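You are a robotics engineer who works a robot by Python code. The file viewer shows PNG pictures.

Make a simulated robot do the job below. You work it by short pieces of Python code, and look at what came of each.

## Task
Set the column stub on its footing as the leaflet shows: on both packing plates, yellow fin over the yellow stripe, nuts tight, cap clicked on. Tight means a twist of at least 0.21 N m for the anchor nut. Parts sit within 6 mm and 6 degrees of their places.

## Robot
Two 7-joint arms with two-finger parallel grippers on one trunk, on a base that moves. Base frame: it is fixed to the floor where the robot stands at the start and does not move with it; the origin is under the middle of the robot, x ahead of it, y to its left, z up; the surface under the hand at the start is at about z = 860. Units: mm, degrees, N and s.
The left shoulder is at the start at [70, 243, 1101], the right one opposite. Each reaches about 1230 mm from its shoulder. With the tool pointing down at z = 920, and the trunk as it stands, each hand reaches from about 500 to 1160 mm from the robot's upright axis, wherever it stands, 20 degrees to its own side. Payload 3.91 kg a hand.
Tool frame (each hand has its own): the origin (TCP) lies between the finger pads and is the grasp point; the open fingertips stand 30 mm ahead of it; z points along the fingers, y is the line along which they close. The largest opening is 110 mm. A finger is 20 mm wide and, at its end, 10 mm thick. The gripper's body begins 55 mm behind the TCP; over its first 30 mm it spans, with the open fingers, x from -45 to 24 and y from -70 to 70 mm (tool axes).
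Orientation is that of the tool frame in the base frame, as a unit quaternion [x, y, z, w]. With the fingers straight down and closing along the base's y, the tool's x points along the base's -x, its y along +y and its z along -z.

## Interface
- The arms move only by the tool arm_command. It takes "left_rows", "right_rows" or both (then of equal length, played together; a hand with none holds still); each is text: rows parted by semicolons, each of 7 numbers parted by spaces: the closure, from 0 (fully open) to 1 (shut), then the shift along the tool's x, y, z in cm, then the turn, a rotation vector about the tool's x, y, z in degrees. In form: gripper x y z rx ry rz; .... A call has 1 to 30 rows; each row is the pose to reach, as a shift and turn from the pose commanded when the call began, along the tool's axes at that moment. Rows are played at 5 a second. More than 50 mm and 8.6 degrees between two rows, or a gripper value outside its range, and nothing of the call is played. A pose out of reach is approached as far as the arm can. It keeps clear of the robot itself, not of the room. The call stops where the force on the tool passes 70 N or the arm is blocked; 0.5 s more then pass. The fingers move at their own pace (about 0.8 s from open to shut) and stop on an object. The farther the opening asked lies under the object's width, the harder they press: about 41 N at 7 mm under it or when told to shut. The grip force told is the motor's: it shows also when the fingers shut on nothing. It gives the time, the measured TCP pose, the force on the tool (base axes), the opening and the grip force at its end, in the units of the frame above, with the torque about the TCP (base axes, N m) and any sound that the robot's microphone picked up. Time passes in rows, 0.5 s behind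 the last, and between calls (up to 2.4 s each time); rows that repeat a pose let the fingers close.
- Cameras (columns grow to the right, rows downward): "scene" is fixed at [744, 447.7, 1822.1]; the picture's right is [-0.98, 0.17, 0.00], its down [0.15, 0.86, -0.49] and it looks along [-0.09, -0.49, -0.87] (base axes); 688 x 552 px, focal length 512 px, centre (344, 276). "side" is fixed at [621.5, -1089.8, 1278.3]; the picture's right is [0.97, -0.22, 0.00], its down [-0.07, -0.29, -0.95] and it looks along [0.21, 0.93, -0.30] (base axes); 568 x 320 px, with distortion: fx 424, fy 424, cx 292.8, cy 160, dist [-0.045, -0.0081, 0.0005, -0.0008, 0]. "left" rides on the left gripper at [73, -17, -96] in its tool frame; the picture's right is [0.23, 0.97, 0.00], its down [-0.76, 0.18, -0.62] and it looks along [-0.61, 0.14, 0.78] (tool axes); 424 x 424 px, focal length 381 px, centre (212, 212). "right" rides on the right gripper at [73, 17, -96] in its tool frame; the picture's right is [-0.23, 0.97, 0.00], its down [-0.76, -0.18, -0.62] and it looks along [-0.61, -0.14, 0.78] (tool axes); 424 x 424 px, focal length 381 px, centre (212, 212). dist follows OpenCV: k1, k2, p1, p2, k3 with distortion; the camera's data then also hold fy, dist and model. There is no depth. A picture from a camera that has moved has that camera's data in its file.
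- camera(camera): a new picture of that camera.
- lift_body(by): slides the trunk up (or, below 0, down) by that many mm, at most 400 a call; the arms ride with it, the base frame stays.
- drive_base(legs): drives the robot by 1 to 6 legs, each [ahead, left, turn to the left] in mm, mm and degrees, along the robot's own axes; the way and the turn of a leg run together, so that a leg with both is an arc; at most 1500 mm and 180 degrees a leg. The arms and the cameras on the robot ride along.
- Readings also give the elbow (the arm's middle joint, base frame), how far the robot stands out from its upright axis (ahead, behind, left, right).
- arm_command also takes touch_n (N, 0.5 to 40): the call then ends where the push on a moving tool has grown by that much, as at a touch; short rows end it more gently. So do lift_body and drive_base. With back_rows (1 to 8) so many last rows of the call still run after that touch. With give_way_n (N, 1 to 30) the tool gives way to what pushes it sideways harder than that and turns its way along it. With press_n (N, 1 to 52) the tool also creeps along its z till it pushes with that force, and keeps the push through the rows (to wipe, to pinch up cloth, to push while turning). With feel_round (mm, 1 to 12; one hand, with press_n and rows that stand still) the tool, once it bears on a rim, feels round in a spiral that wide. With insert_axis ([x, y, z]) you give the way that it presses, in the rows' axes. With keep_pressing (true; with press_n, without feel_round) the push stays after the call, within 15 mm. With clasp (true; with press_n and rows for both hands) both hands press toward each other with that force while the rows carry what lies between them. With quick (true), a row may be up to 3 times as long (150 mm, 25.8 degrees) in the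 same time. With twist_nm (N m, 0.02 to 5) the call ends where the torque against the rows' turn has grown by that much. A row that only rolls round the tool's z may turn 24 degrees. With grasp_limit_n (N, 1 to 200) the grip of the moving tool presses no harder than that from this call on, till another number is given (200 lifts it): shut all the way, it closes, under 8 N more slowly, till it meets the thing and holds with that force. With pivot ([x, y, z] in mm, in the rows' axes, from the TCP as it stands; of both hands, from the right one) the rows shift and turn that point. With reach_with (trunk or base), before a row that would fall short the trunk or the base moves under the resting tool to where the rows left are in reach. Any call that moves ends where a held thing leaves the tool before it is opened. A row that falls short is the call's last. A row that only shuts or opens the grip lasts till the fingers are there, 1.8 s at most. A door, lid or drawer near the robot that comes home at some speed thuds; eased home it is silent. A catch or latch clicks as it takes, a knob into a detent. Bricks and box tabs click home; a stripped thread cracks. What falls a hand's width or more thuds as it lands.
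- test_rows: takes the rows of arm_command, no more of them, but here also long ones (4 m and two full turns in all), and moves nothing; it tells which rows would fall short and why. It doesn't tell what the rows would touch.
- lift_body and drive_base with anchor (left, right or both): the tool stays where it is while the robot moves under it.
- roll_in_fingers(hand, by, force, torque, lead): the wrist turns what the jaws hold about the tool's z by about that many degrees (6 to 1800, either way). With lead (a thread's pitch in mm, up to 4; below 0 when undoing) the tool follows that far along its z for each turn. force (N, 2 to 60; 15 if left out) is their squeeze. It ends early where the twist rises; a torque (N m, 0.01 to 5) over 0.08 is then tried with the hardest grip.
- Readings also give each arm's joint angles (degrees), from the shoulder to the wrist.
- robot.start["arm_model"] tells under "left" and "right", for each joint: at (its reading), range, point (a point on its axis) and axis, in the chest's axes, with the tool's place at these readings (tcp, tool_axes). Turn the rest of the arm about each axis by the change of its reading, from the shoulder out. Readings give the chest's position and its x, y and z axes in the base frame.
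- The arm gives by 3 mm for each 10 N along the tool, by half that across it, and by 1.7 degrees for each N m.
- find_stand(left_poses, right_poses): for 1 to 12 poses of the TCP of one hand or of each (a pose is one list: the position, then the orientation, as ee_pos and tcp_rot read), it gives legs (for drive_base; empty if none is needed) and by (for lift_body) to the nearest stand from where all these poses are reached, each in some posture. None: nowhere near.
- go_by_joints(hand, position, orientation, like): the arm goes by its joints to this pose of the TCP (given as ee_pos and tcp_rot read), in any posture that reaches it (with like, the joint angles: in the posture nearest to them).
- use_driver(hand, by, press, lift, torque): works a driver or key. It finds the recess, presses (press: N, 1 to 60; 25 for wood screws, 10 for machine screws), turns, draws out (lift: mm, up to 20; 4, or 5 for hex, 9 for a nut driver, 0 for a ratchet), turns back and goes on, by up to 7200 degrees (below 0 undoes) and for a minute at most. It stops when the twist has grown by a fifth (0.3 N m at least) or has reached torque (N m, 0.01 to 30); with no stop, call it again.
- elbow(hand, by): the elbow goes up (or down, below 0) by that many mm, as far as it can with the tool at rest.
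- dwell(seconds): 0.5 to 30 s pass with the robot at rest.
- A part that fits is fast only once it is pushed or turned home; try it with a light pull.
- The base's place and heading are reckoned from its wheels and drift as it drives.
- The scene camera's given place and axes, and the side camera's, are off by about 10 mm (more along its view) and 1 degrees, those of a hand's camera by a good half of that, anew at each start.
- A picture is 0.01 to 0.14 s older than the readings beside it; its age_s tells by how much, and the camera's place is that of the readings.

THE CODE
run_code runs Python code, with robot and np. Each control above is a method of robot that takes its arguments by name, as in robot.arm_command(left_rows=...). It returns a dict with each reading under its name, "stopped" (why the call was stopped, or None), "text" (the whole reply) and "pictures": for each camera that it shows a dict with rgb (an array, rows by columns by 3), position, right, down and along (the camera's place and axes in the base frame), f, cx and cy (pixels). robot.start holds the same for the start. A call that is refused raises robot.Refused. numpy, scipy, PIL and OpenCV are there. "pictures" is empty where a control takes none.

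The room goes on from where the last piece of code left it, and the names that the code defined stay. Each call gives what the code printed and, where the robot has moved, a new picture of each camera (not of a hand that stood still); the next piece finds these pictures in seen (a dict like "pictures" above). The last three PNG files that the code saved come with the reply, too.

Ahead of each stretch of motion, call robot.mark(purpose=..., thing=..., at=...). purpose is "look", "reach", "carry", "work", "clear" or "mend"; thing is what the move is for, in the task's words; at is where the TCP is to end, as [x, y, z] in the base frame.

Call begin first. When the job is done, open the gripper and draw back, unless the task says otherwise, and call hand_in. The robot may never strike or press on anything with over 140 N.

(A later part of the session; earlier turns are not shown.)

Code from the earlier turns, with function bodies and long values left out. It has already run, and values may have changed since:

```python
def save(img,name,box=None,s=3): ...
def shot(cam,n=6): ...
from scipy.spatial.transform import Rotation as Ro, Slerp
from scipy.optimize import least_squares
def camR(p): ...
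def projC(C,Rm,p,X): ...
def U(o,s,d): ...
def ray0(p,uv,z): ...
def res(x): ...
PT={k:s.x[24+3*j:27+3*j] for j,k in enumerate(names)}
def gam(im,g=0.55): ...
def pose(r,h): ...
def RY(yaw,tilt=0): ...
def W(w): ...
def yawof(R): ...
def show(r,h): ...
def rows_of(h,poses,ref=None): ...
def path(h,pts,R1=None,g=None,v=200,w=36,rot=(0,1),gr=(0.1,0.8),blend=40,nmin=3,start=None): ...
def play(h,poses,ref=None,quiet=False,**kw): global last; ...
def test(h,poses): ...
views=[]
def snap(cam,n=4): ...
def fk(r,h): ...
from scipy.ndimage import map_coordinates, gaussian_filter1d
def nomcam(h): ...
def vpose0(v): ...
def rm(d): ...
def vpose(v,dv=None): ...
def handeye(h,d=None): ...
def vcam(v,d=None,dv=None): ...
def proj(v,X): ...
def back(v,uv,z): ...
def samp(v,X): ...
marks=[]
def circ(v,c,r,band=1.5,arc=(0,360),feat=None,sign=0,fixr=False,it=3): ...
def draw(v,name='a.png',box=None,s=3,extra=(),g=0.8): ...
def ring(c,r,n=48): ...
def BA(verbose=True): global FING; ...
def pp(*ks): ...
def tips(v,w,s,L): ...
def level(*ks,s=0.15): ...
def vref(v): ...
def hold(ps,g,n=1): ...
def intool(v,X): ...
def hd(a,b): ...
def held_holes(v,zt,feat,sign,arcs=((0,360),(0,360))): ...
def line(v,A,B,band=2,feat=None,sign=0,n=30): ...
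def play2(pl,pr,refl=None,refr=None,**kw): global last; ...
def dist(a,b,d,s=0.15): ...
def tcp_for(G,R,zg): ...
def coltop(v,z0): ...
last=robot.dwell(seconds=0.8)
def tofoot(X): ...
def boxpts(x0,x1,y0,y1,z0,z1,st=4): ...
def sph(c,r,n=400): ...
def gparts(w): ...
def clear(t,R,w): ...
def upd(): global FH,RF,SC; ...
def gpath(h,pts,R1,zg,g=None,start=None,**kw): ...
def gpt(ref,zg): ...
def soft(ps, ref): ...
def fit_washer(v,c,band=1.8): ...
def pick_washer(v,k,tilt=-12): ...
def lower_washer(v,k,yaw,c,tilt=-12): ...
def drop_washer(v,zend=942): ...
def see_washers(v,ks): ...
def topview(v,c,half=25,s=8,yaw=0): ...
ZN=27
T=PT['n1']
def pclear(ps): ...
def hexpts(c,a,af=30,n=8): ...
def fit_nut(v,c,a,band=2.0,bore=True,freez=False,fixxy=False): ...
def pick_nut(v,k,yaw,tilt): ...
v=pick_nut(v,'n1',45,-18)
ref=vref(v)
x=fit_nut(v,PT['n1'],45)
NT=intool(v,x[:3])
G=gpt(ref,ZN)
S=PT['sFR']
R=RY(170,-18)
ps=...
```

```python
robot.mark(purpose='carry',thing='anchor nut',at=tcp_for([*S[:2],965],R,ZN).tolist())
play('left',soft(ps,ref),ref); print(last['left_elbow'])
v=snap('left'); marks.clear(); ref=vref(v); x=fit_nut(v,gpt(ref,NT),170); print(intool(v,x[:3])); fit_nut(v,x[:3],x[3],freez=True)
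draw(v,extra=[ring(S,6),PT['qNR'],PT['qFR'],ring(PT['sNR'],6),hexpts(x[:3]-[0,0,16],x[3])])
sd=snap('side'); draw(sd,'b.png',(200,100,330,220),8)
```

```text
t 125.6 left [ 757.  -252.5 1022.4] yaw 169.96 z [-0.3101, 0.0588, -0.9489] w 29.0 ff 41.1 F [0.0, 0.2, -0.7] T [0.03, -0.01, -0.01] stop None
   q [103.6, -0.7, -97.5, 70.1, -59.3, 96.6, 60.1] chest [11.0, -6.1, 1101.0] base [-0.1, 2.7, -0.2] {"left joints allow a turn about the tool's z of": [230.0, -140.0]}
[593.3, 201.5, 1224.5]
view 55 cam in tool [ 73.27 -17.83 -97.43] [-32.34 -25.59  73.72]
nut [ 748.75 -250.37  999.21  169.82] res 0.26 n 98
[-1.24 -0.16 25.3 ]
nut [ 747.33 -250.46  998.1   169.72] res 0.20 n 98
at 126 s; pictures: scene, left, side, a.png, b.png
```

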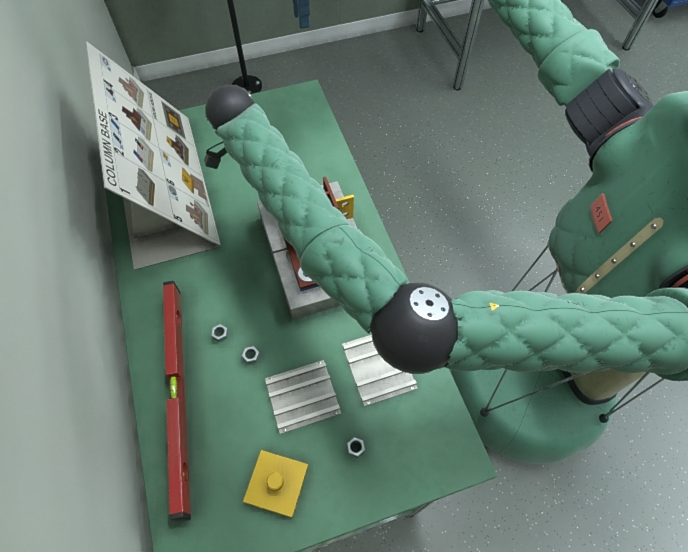

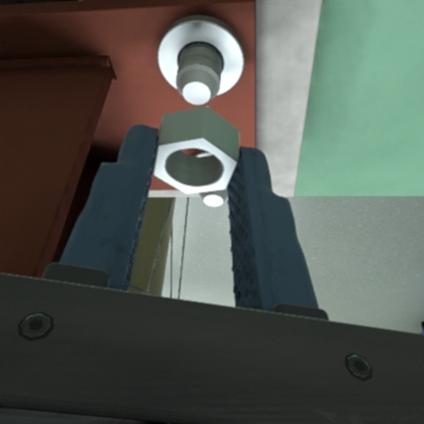

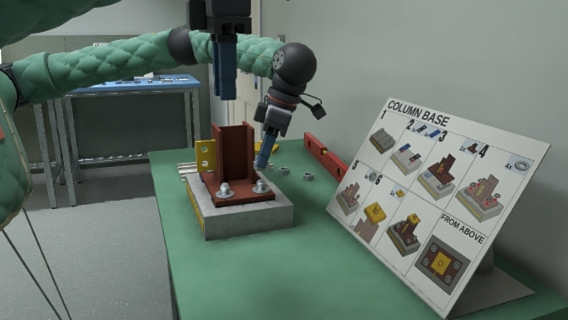

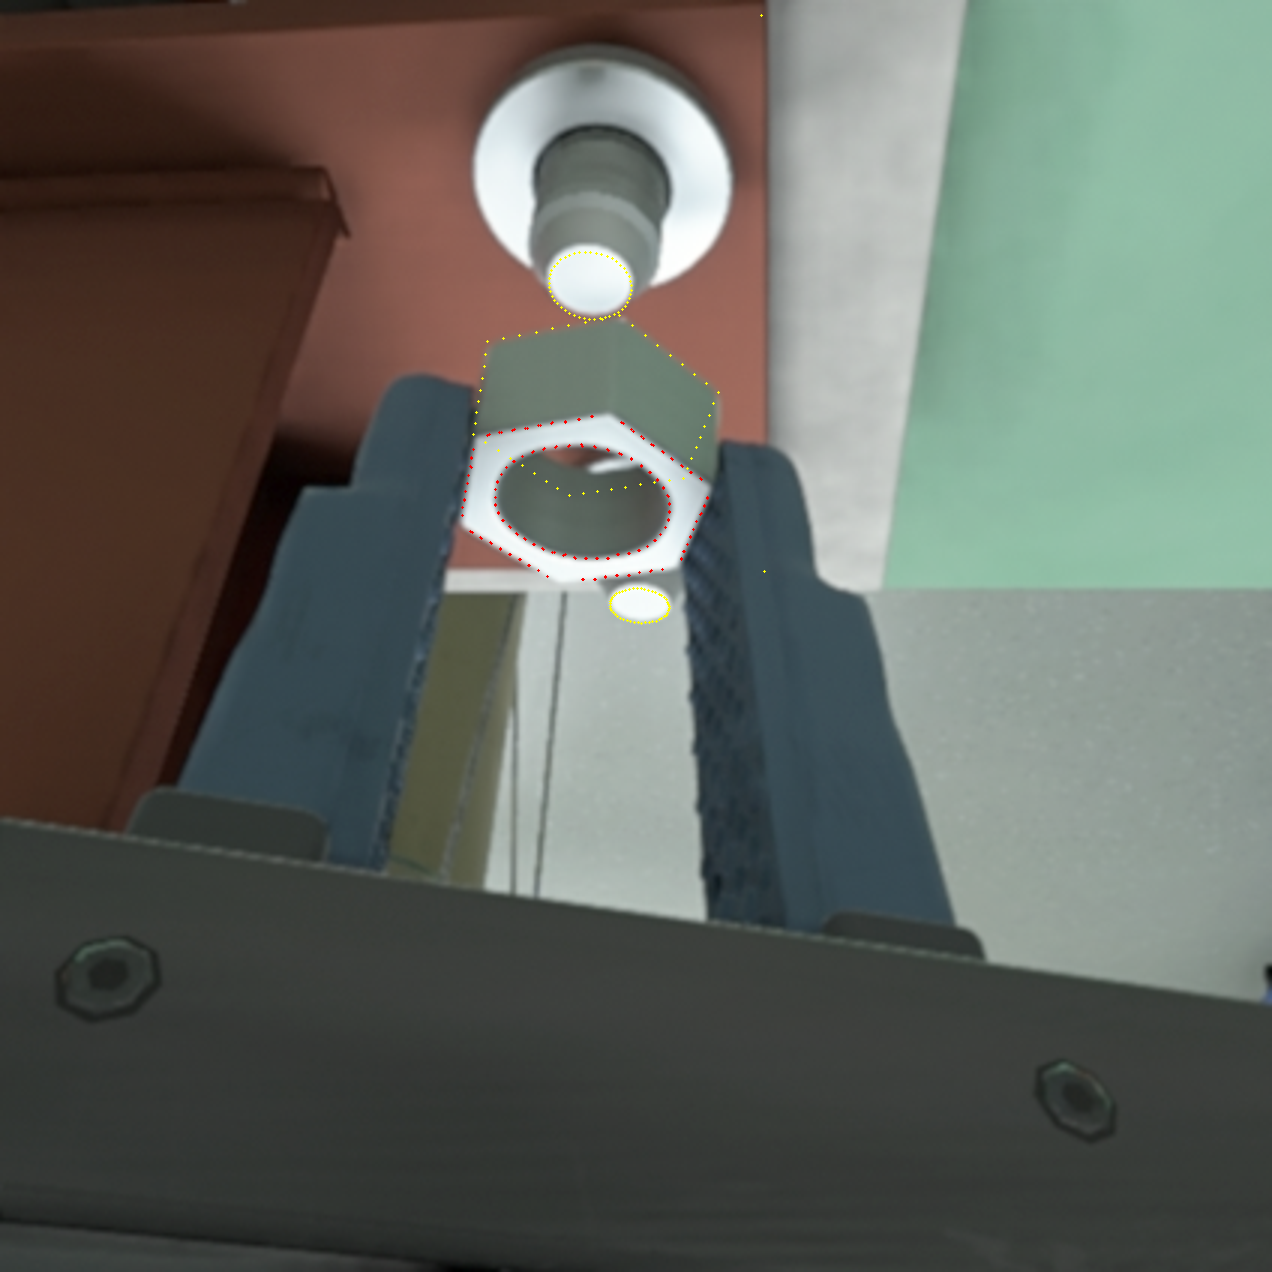

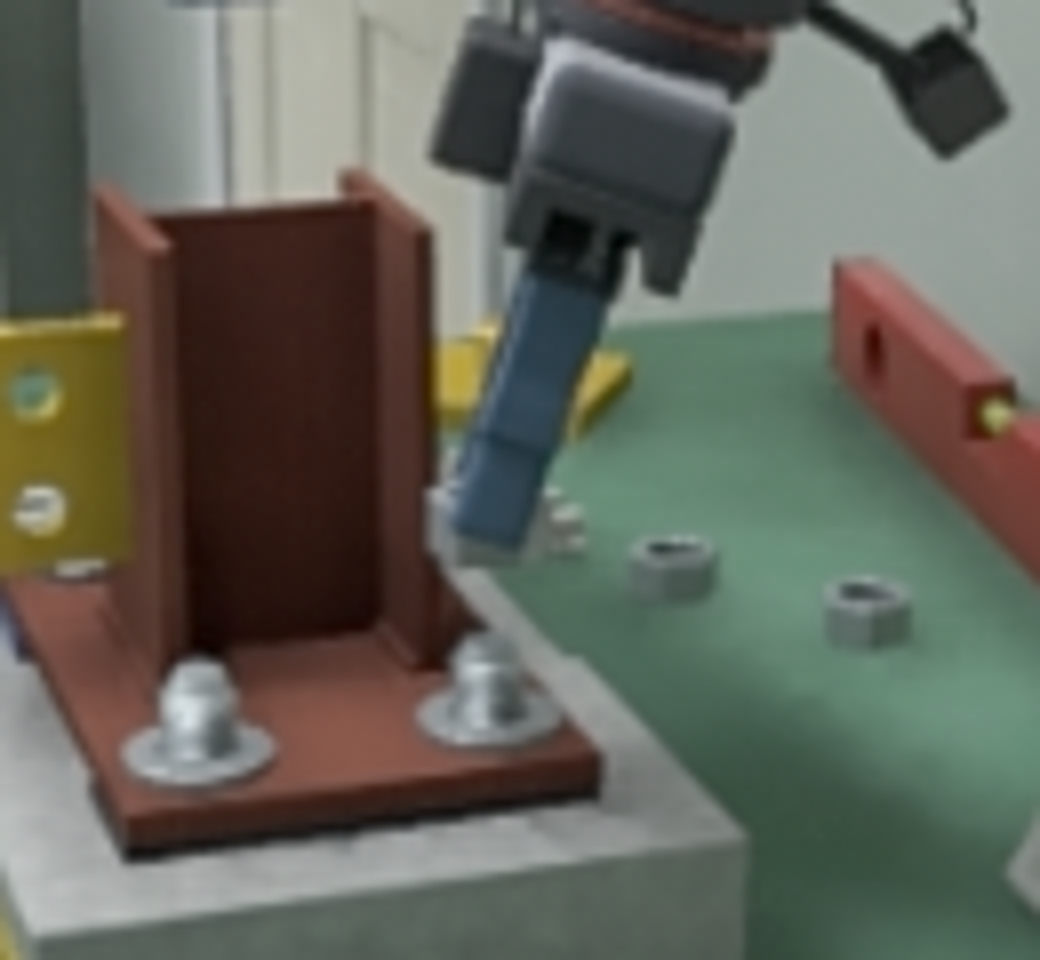

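```python
def see_studs(v,ks):
    for k in ks:
        c,rr,e,n=circ(v,PT[k],6,band=1.8,feat=[1,1,1],sign=-1); print(k,c-PT[k],round(rr,2),round(e,2),n); v['obs'][k]=(*proj(v,c)[0],0.35)
    BA(False); upd(); print(v['d']); assert np.abs(v['d'][:3]).max()<2 and np.abs(v['d'][3:]).max()<0.3
see_studs(v,['sFR','sNR']); ref=vref(v); x=fit_nut(v,gpt(ref,NT),170); NT=intool(v,x[:3]); S=PT['sFR']; print(NT,S)
ps=gpath('left',[[*S[:2],984],[*S[:2],955]],RY(170,-18),NT,start=ref,v=20,blend=5,rot=(0,0.4)); print(pclear(ps))
robot.mark(purpose='carry',thing='anchor nut',at=tcp_for([*S[:2],966],R,NT).tolist())
play('left',ps,ref,touch_n=6)
v=snap('left'); marks.clear(); ref=vref(v); print(gpt(ref,NT)); x=fit_nut(v,gpt(ref,NT),170); print(intool(v,x[:3]))
draw(v,extra=[ring(S,6),ring([*S[:2],936],20),PT['qFR']])
sd=snap('side'); draw(sd,'b.png',(225,155,295,215),14)
```

```text
sFR [1.   0.04 0.  ] 6.15 0.06 90
sNR [ 1.23 -0.08  0.  ] 6.18 0.12 90
[-0.35  0.    0.28  0.    0.02 -0.01]
nut [ 748.33 -250.88  999.49  170.1 ] res 0.30 n 98
[-1.21  0.35 25.29] [ 749.48 -247.81  958.3 ]
(np.float64(13.0), 'body', 6)
t 128.6 left [ 757.4 -248.4  987.5] yaw 169.83 z [-0.3068, 0.0492, -0.9505] w 29.0 ff 41.0 F [-1.0, -2.9, 0.1] T [0.02, 0.05, 0.01] stop stopped in row 13 (left hand): the force on the tool changed by as much as was asked; the commanded pose now lies on the row's line, as far along as the tool got
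   q [102.1, -0.1, -99.1, 71.5, -60.3, 93.7, 59.7] chest [10.8, -6.5, 1101.3] base [-0.1, 2.7, -0.2] {"left joints allow a turn about the tool's z of": [230.0, -140.0], 'stopped in row 13 (left hand)': "the force on the tool changed by as much as was asked; the commanded pose now lies on the row's line, as far along as the tool got"}
view 57 cam in tool [ 72.85 -17.49 -96.73] [-32.51 -25.68  73.7 ]
[ 748.7  -247.18  964.16]
nut [ 748.65 -247.23  964.16  169.22] res 0.19 n 92
[-1.26  0.41 25.3 ]
at 129 s; pictures: scene, left, side, a.png, b.png
```

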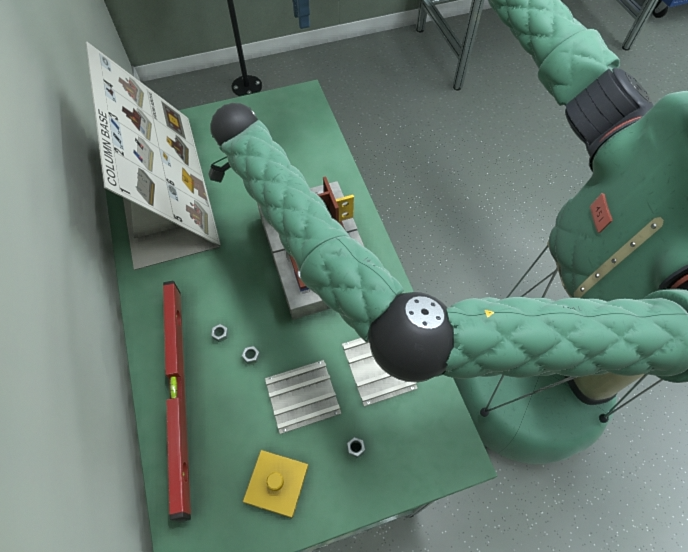

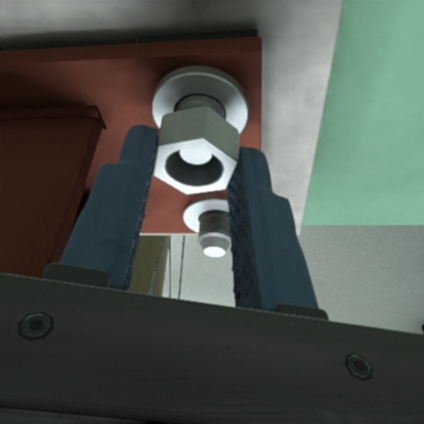

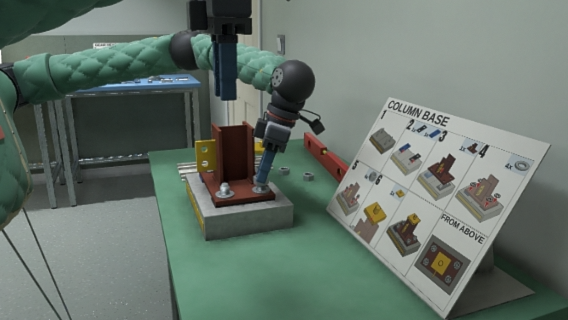

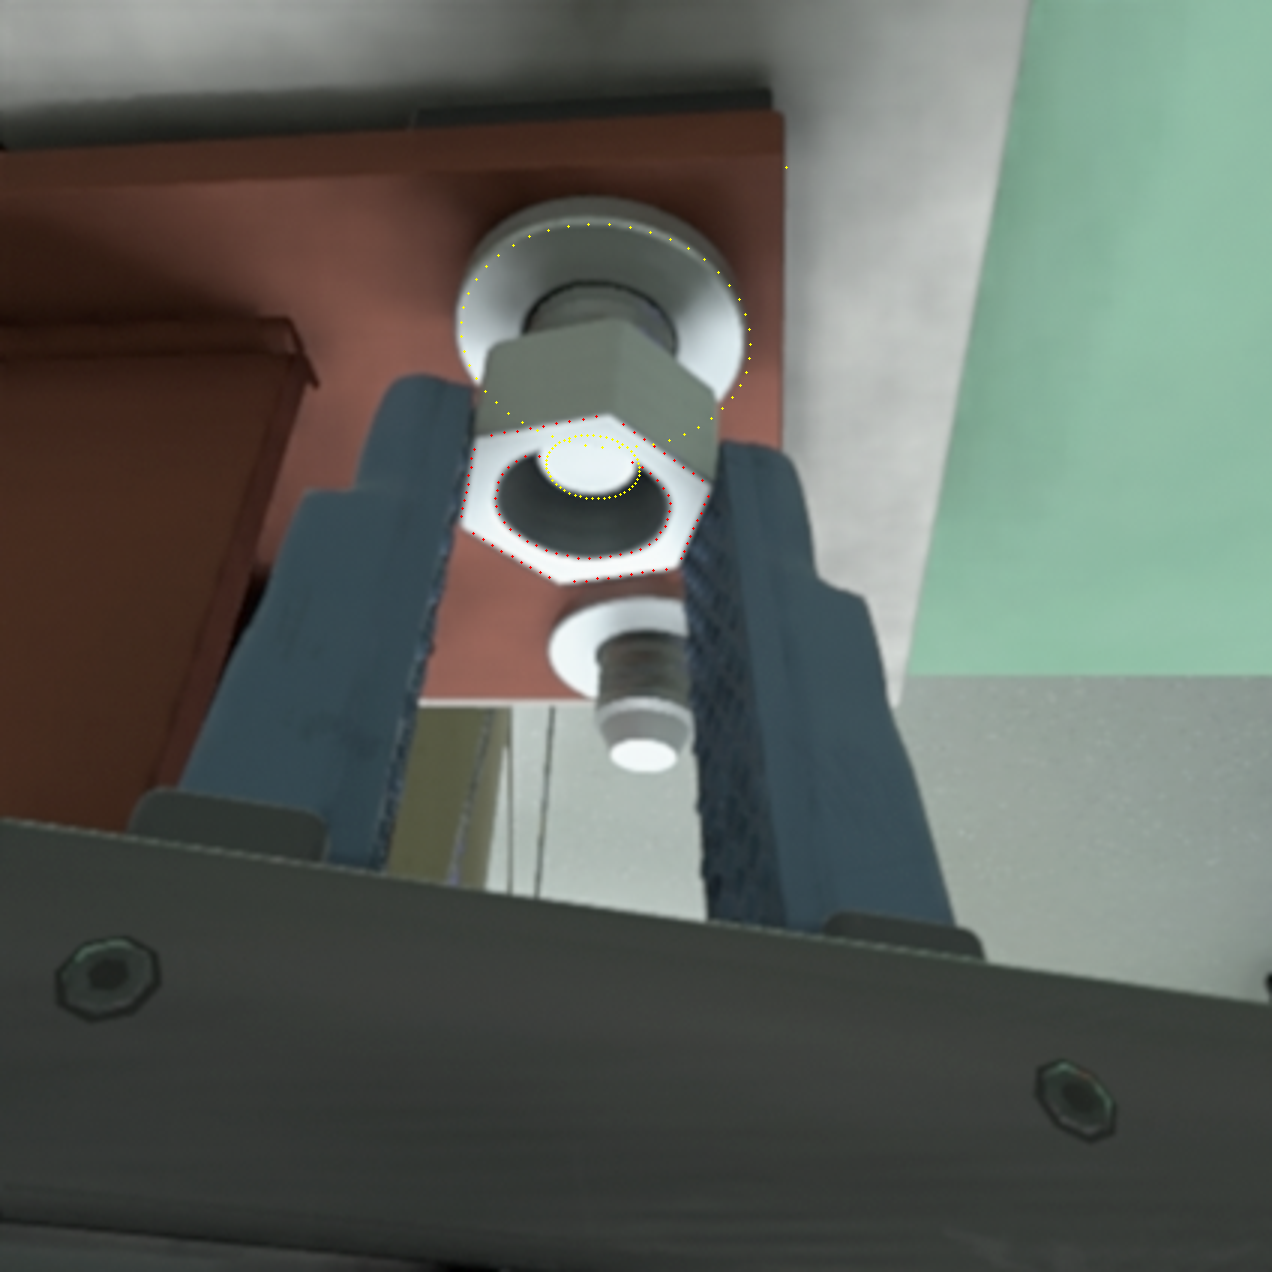

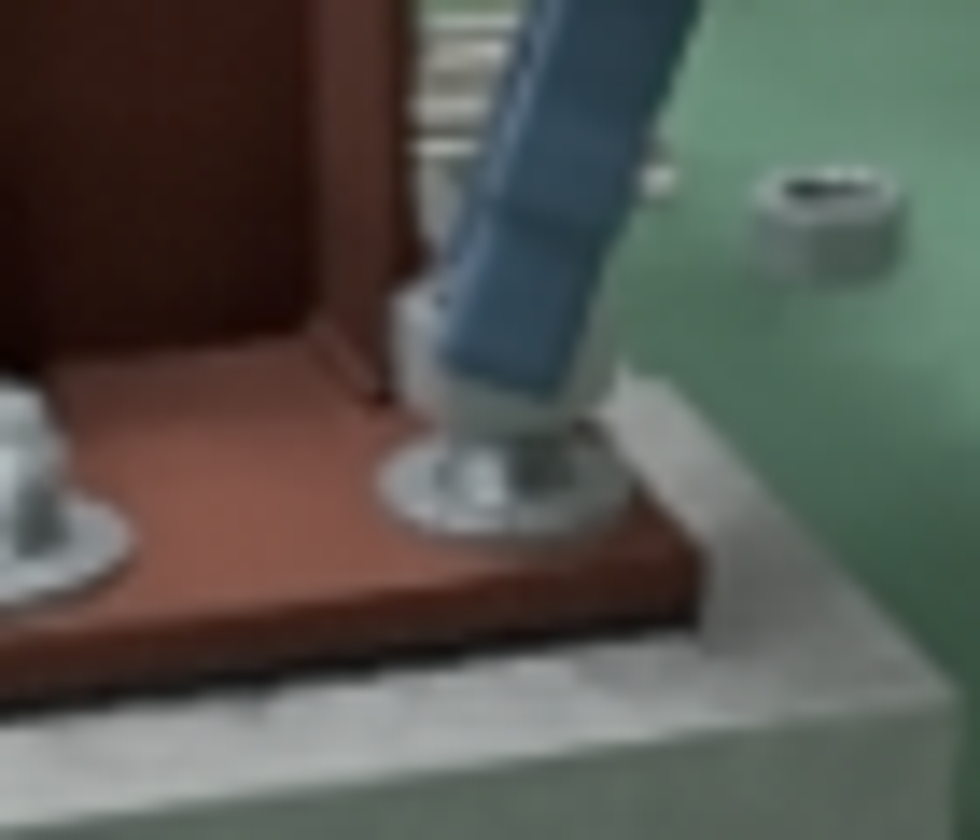

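```python
def axis_torque(r,S):
    t,_=pose(r,'left'); F=np.array(r['left_force']); return r['left_wrist_torque'][2]+np.cross((t-S)/1000,F)[2]
def arc(G0,G1,y0,y1,tilt,o,g,step=8.58):
    n=int(np.ceil(abs(y1-y0)/step-1e-6)); out=[]
    for u in (np.arange(n)+1)/n:
        R=RY(y0+(y1-y0)*u,tilt); out.append((tcp_for(np.array(G0)+(np.array(G1)-G0)*u,R,o),R,g))
    return out
G=gpt(ref,NT); y0=yawof(ref[1]); cmd=(tcp_for(G,RY(170,-18),NT),RY(170,-18))
G0=G+[-0.15,-0.45,-1.5]; G1=G0-[0,0,0.83]
ps=[(tcp_for(G0,cmd[1],NT),cmd[1],1.0)]+arc(G0,G1,170,50,-18,NT,1.0); print(pclear(ps))
robot.mark(purpose='work',thing='anchor nut',at=ps[-1][0].tolist())
play('left',ps,cmd,twist_nm=0.25); print(axis_torque(last,S),last['left_elbow']); cmd=ps[-1][:2]
v=snap('left'); marks.clear(); ref=vref(v); print(gpt(ref,NT),G1); x=fit_nut(v,gpt(ref,NT),yawof(ref[1])); print(intool(v,x[:3]))
draw(v,extra=[ring(S,6),ring([*S[:2],936],20),PT['qFR']])
sd=snap('side'); draw(sd,'b.png',(225,155,295,215),14)
```

```text
(np.float64(11.1), 'body', 14)
t 132.0 left [ 744.3 -253.9  987.8] yaw 50.07 z [0.1972, 0.236, -0.9515] w 29.0 ff 41.1 F [-1.1, 3.8, 2.6] T [0.24, -0.01, 0.06] stop None
   q [104.2, -1.2, -98.9, 83.2, -88.3, 94.9, -47.2] chest [8.9, -4.7, 1101.3] base [-0.1, 2.7, -0.2] {"left joints allow a turn about the tool's z of": [120.0, -220.0]}
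0.03360305109278835 [597.5, 194.9, 1227.7]
view 59 cam in tool [ 71.5  -17.59 -95.95] [-32.7  -25.64  73.71]
[ 750.16 -246.39  964.36] [ 748.55 -247.63  961.83]
nut [ 750.06 -247.03  964.36   49.22] res 0.14 n 95
[-0.69  0.02 25.12]
at 132 s; pictures: scene, left, side, a.png, b.png
```

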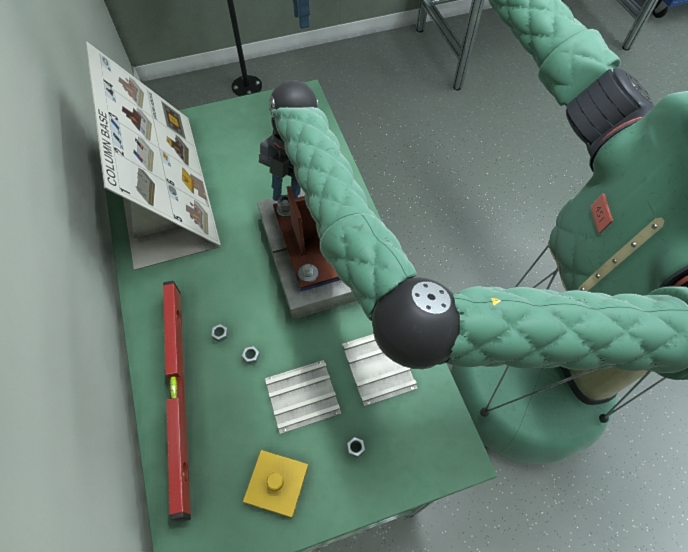

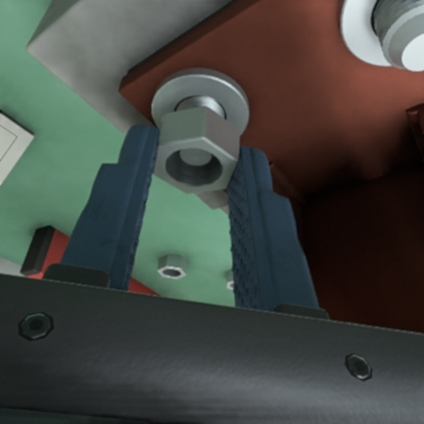

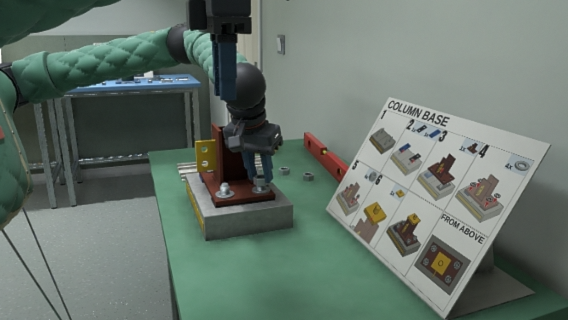

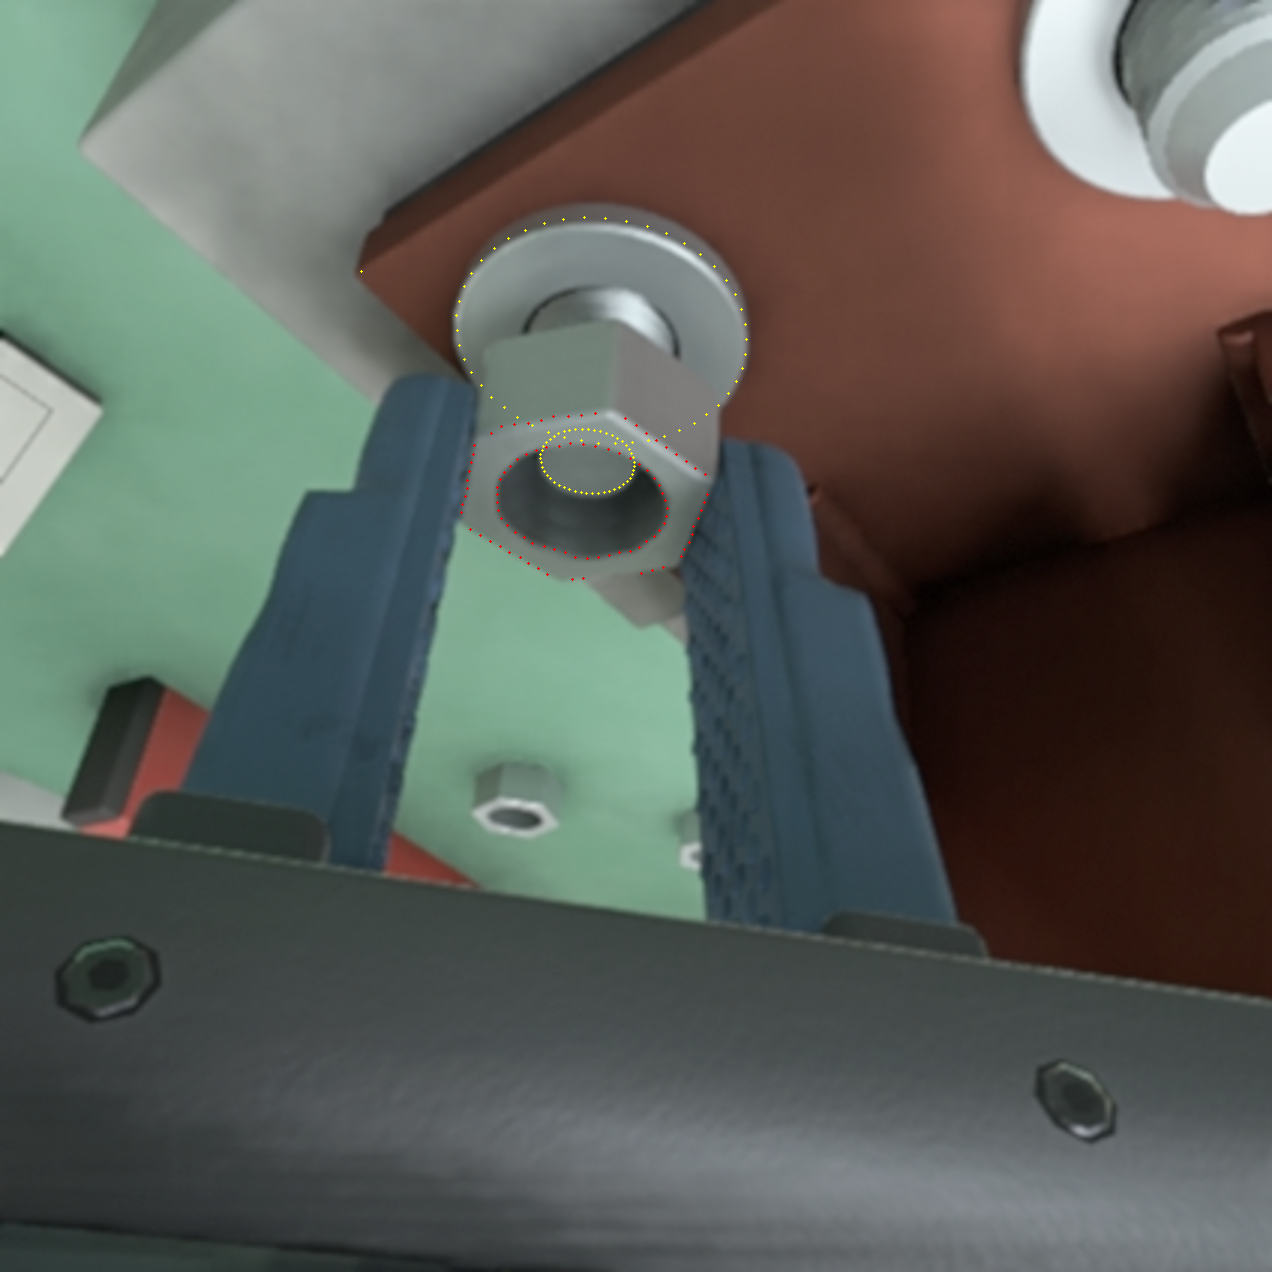

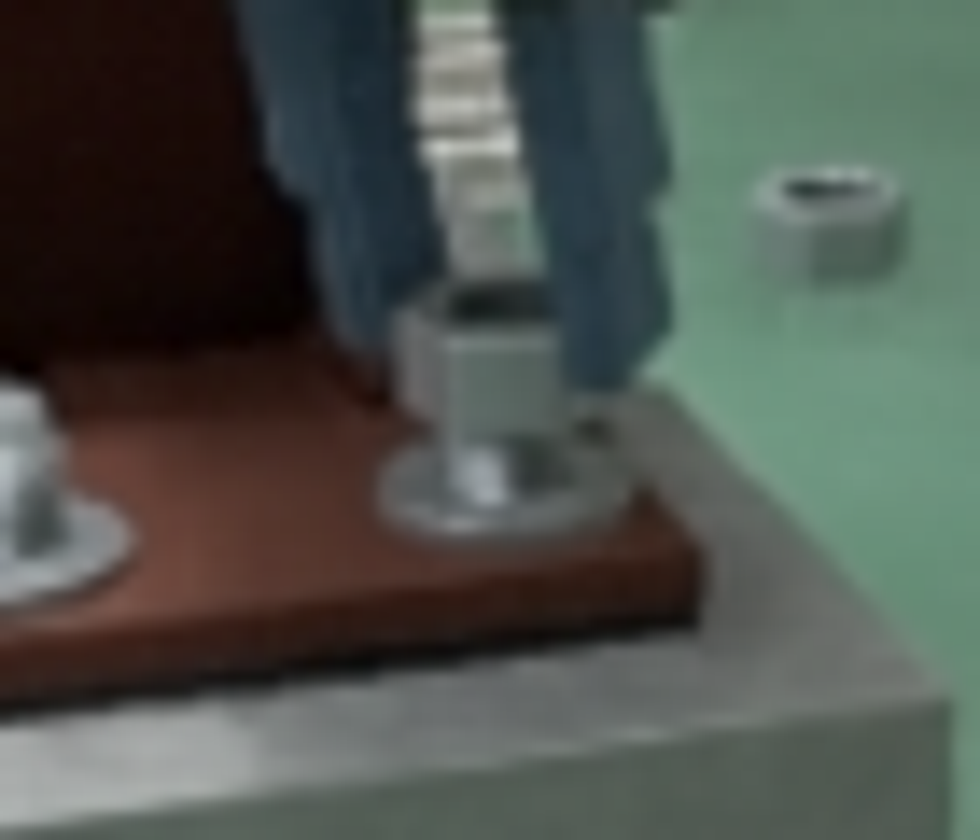

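```python
def nut_state(v,S,z,a):
    # nut pose in this view; height from the stud tip's parallax
    x=fit_nut(v,[*S[:2],z],a,2.2); C,_=vcam(v); h_=hd(C,S)[0]
    return x,C,h_
def nut_height(v,S,x):
    C,_=vcam(v); h_=hd(C,S)[0]
    c,rr,e,n=circ(v,[*x[:2],S[2]],6.05,band=1.8,arc=(h_-75,h_+75),fixr=True)
    d=np.array([np.cos(np.radians(h_)),np.sin(np.radians(h_))]); Ds=(c[:2]-C[:2])@d; Dn=(x[:2]-C[:2])@d
    return C[2]+(x[2]-C[2])*Ds/Dn,c
for i,a in ((57,170),(59,50)):
    x,_,_=nut_state(views[i],S,964,a); print(nut_height(views[i],S,x))
def OFF(tilt): return np.array([0,0,ZN])+RY(0,tilt).inv().apply([0,0,5.])
ST=dict(S=S,hi=170,lo=50,tilt=-18,z=963.5,a=50,cmd=cmd,bias=np.zeros(3),n=1)
import io,contextlib
def quiet(f,*a,**k):
    with contextlib.redirect_stdout(io.StringIO()): return f(*a,**k)
def back_stroke(st,to=None):
    S,tilt=st['S'],st['tilt']; o=OFF(tilt); cmd=st['cmd']; y0=yawof(cmd[1]); y0+=360*(y0<-90)
    to=st['a']+60*np.floor((st['hi']+4-st['a'])/60) if to is None else to
    G0=gpt(cmd,o); G1=np.array([*S[:2],st['z']])+st['bias']
    ps=[(cmd[0],cmd[1],W(43))]+arc(G0,G1,y0,to,tilt,o,W(43))
    robot.mark(purpose='work',thing='anchor nut',at=ps[-1][0].tolist())
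    r=play('left',ps,cmd,quiet=True); st['cmd']=ps[-1][:2]; assert not r['stopped'],r['stopped']
    v=quiet(snap,'left',2); x,_,_=quiet(nut_state,v,S,st['z'],to); z,c=nut_height(v,S,x); x=quiet(fit_nut,v,[*c[:2],z],x[3])
    e=x[:3]-gpt(vref(v),o); yh=yawof(vref(v)[1]); yh+=360*(yh<-90); st.update(v=v,zm=z,e=e,da=x[3]-yh,a=to)
    print('back t %.1f z %.2f (exp %.2f) err'%(r['time_s'],z,st['z']),e,'dyaw %.1f'%st['da'],'F',r['left_force'],'w',r['left_gripper_width'],r.get('sound',''))
def fwd_stroke(st,lead=2.5,lim=18,tw=0.17,step=8.58,by=None,push=0.6):
    S,tilt=st['S'],st['tilt']; o=OFF(tilt); cmd=st['cmd']; y0=st['a']+np.clip(st['da']+0.6,-8,8); y1=max(st['lo']-2,y0-(by or 120))
    G0=gpt(cmd,o)+np.clip(st['e'],-2,2)*0.6; st['bias']=G0-[*S[:2],st['z']]; dz=lead*(y0-y1)/360; G1=G0-[0,0,dz+push]
    R=RY(y0,tilt); ps=[(tcp_for(G0,R,o),R,W(34)),(tcp_for(G0,R,o),R,1.0)]
    robot.mark(purpose='work',thing='anchor nut',at=tcp_for(G1,RY(y1,tilt),o).tolist())
    r=play('left',ps,cmd,quiet=True,grasp_limit_n=lim); cmd=st['cmd']=ps[-1][:2]; t0=axis_torque(r,S); w0=r['left_gripper_width']; F0=r['left_force']
    ps=arc(G0,G1,y0,y1,tilt,o,1.0,step); r=play('left',ps,cmd,quiet=True,twist_nm=tw)
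    v=quiet(snap,'left',2); st['v']=v; ya=yawof(vref(v)[1]); ya+=360*(ya<-90)
    if r['stopped']: st['cmd']=(tcp_for(gpt(vref(v),o),RY(ya,tilt),o),RY(ya,tilt)); y1=ya; st['bias']=np.zeros(3)
    else: st['cmd']=ps[-1][:2]
    st['a']=y1; st['z']-=lead*(y0-y1)/360; st['n']+=1
    print('turn %d t %.1f %.1f->%.1f w %.1f/%.1f ff %.0f Tz %.2f->%.2f'%(st['n'],r['time_s'],y0,ya,w0,r['left_gripper_width'],r['left_finger_force'],t0,axis_torque(r,S)),'F',F0,r['left_force'],'T',r['left_wrist_torque'],r['stopped'],{k:x for k,x in r.items() if 'sound' in k or 'heard' in k})
    return r['stopped']
back_stroke(ST)
if abs(ST['da'])<8 and np.abs(ST['e']).max()<4 and not fwd_stroke(ST,push=1.5):
    back_stroke(ST)
    if abs(ST['da'])<8 and np.abs(ST['e']).max()<4 and not fwd_stroke(ST,push=1.5): back_stroke(ST)
draw(ST['v'],extra=[ring(S,6)])
```

```text
nut [ 748.45 -247.21  964.    169.26] res 0.18 n 91
(np.float64(965.598317925362), array([ 750.38, -247.08,  958.3 ]))
nut [ 750.26 -246.67  964.     49.4 ] res 0.15 n 95
(np.float64(964.5593987771829), array([ 749.88, -247.22,  958.3 ]))
back t 136.5 z 964.89 (exp 963.50) err [-1.81 -0.49 -0.01] dyaw 0.1 F [0.2, 0.3, -0.4] w 43.1 
turn 2 t 140.9 170.7->50.5 w 29.7/29.6 ff 15 Tz -0.01->0.03 F [-1.1, -1.3, -0.5] [-1.2, 4.0, 4.2] T [0.01, -0.02, 0.06] None {}
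back t 145.4 z 964.03 (exp 962.67) err [ 0.43  0.52 -0.  ] dyaw -1.3 F [-1.4, 0.2, -0.6] w 43.6 
turn 3 t 150.0 170.0->49.8 w 29.6/29.4 ff 15 Tz 0.01->0.02 F [3.0, -1.5, 0.5] [-3.3, -1.2, 3.4] T [-0.04, -0.01, 0.04] None {}
back t 154.5 z 963.17 (exp 961.83) err [-0.54  0.5  -0.58] dyaw -0.5 F [-0.2, -0.6, -0.4] w 42.3
at 154 s; pictures: scene, left, side, a.png
```

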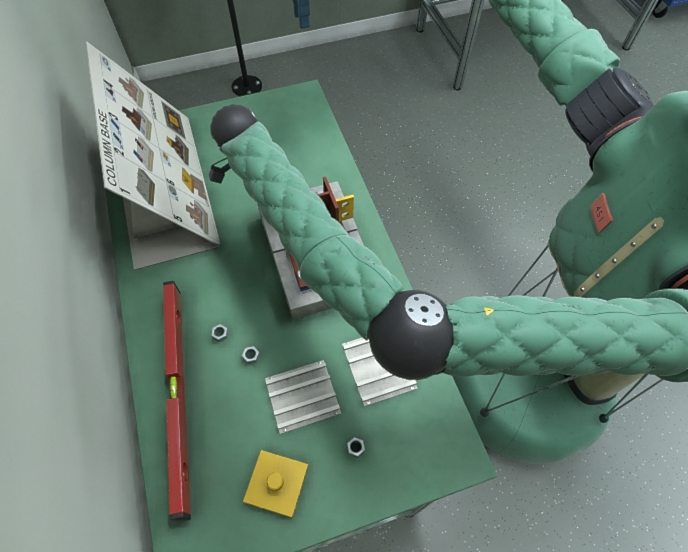

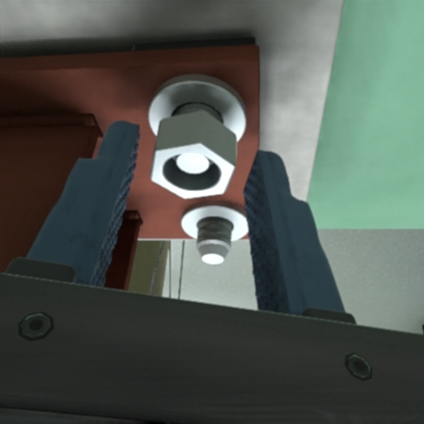

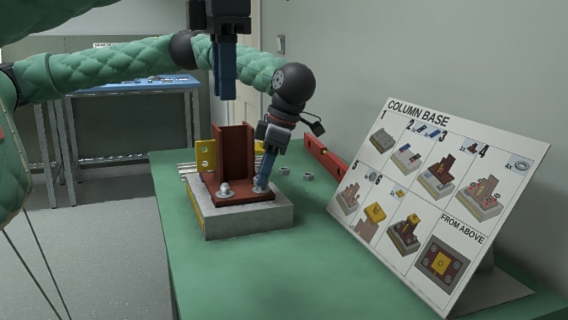

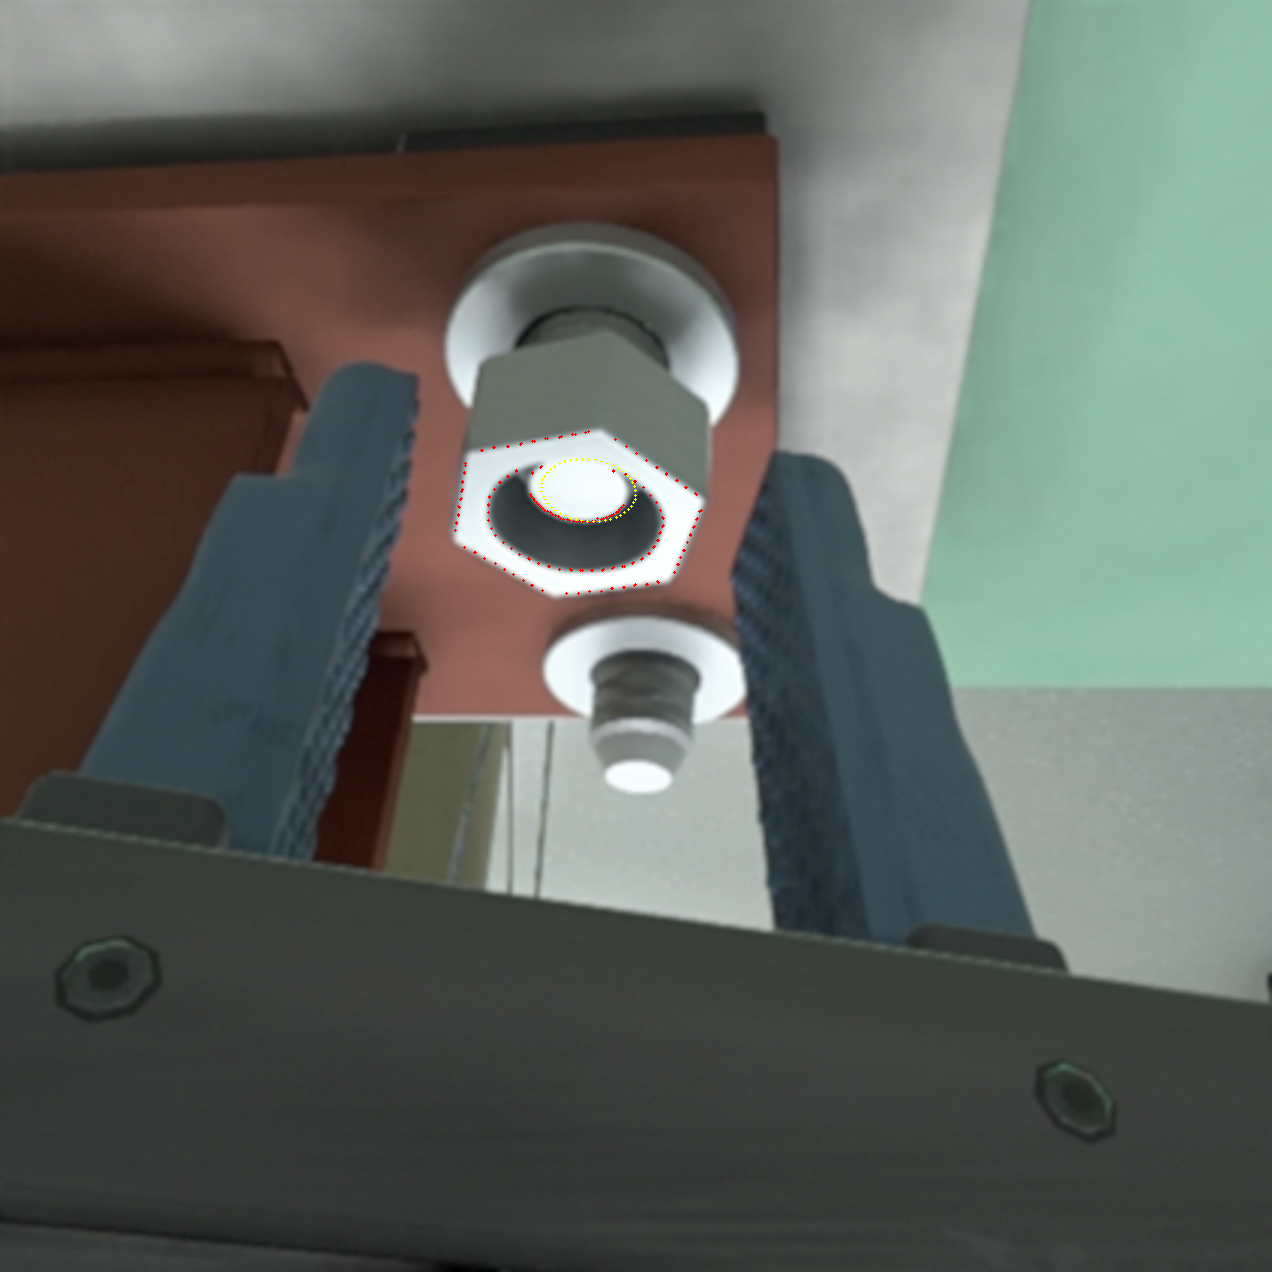

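```python
_fit_nut=fit_nut
def fit_nut(v,c,a,band=2.0,bore=None,**k):
    if bore is None: bore=not(930<c[2]<960.5)
    return _fit_nut(v,c,a,band,bore,**k)
def okst(st): return abs(st['da'])<8 and np.abs(st['e']).max()<4 and abs(st['zm']-st['z'])<3 and np.abs(st['bias']).max()<6
ST['z']+=0.7; ST['bias'][2]-=0.7
def run_down(st,zstop):
    while st['z']>zstop and okst(st):
        if fwd_stroke(st): return 'stop'
        back_stroke(st)
print(run_down(ST,954.6),ST['bias'])
draw(ST['v'],extra=[ring(S,6)])
sd=snap('side'); draw(sd,'b.png',(225,155,295,215),14)
```

```text
turn 4 t 158.9 170.1->50.1 w 29.6/29.6 ff 16 Tz 0.01->0.03 F [1.1, -1.1, 1.6] [-3.1, 0.6, 2.0] T [0.01, 0.01, 0.05] None {}
back t 162.9 z 962.28 (exp 961.70) err [-0.12 -0.73 -0.22] dyaw -0.5 F [-1.2, 0.0, 0.9] w 42.7 
turn 5 t 167.2 170.2->50.1 w 29.7/29.7 ff 16 Tz 0.01->0.05 F [-1.0, 5.6, 2.0] [-2.2, 4.0, 2.5] T [0.01, 0.07, 0.09] None {}
back t 171.6 z 961.45 (exp 960.87) err [-0.66 -0.6  -0.05] dyaw -0.5 F [0.8, 0.3, 0.9] w 43.7 
turn 6 t 176.1 170.4->50.5 w 29.7/29.7 ff 15 Tz -0.04->0.04 F [1.0, -0.9, 1.5] [2.7, -0.7, 2.2] T [-0.05, -0.03, 0.02] None {}
back t 179.7 z 960.71 (exp 960.03) err [ 1.5  -0.11  0.73] dyaw -0.5 F [-0.1, 0.1, -0.3] w 42.6 
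turn 7 t 184.1 170.5->50.6 w 29.6/29.6 ff 16 Tz 0.01->0.03 F [-1.0, 0.6, 2.2] [-1.9, -0.6, 2.9] T [-0.05, 0.0, 0.04] None {}
back t 187.7 z 959.89 (exp 959.20) err [-0.92  0.82 -0.53] dyaw 0.6 F [-0.6, -0.3, 0.3] w 42.8 
turn 8 t 191.9 171.7->51.5 w 29.4/29.4 ff 15 Tz 0.01->0.07 F [-0.6, -0.2, -0.5] [-2.4, -0.9, 1.6] T [0.01, -0.02, 0.08] None {}
back t 195.5 z 959.11 (exp 958.37) err [-0.2  -0.09  0.91] dyaw -0.4 F [-0.4, 0.9, 0.0] w 42.7 
turn 9 t 199.8 171.9->51.8 w 30.0/29.9 ff 15 Tz 0.02->0.02 F [-0.9, -1.7, 0.4] [1.6, -2.0, -0.4] T [0.01, -0.01, 0.0] None {}
back t 203.4 z 958.28 (exp 957.53) err [1.02 0.69 0.24] dyaw -0.1 F [0.5, -0.4, 0.2] w 43.6 
turn 10 t 207.9 172.4->52.3 w 29.8/29.8 ff 15 Tz 0.03->0.03 F [0.6, -0.2, 1.5] [-1.3, -3.3, 0.2] T [-0.05, -0.01, 0.02] None {}
back t 212.3 z 957.47 (exp 956.70) err [ 0.2  -1.1  -0.51] dyaw -0.5 F [-0.1, -0.4, 0.3] w 42.8 
turn 11 t 216.6 172.5->52.2 w 29.5/29.4 ff 15 Tz -0.01->0.04 F [-0.4, 5.4, -0.7] [-2.8, 0.1, 1.7] T [-0.04, 0.05, 0.06] None {}
back t 220.6 z 956.65 (exp 955.87) err [-0.09 -0.92 -0.44] dyaw -0.6 F [-0.5, 0.2, 0.3] w 43.7 
turn 12 t 225.2 172.5->52.4 w 29.5/29.5 ff 16 Tz 0.03->0.01 F [-0.6, 3.1, -0.1] [-2.2, 2.8, 1.1] T [0.04, 0.02, 0.04] None {}
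back t 228.9 z 955.94 (exp 955.03) err [-0.31  0.71 -0.4 ] dyaw -0.0 F [0.4, 0.1, -1.0] w 43.8 
turn 13 t 233.5 173.1->52.7 w 29.4/29.4 ff 15 Tz 0.03->0.02 F [-1.9, 1.6, 1.9] [-2.0, 4.3, 1.3] T [0.17, -0.05, 0.06] None {}
back t 238.0 z 951.02 (exp 954.20) err [-1.29 -1.02 -5.84] dyaw 4.1 F [-1.2, 0.1, -1.0] w 43.5 
None [-0.9  -0.48 -1.22]
at 238 s; pictures: scene, left, side, a.png, b.png
```

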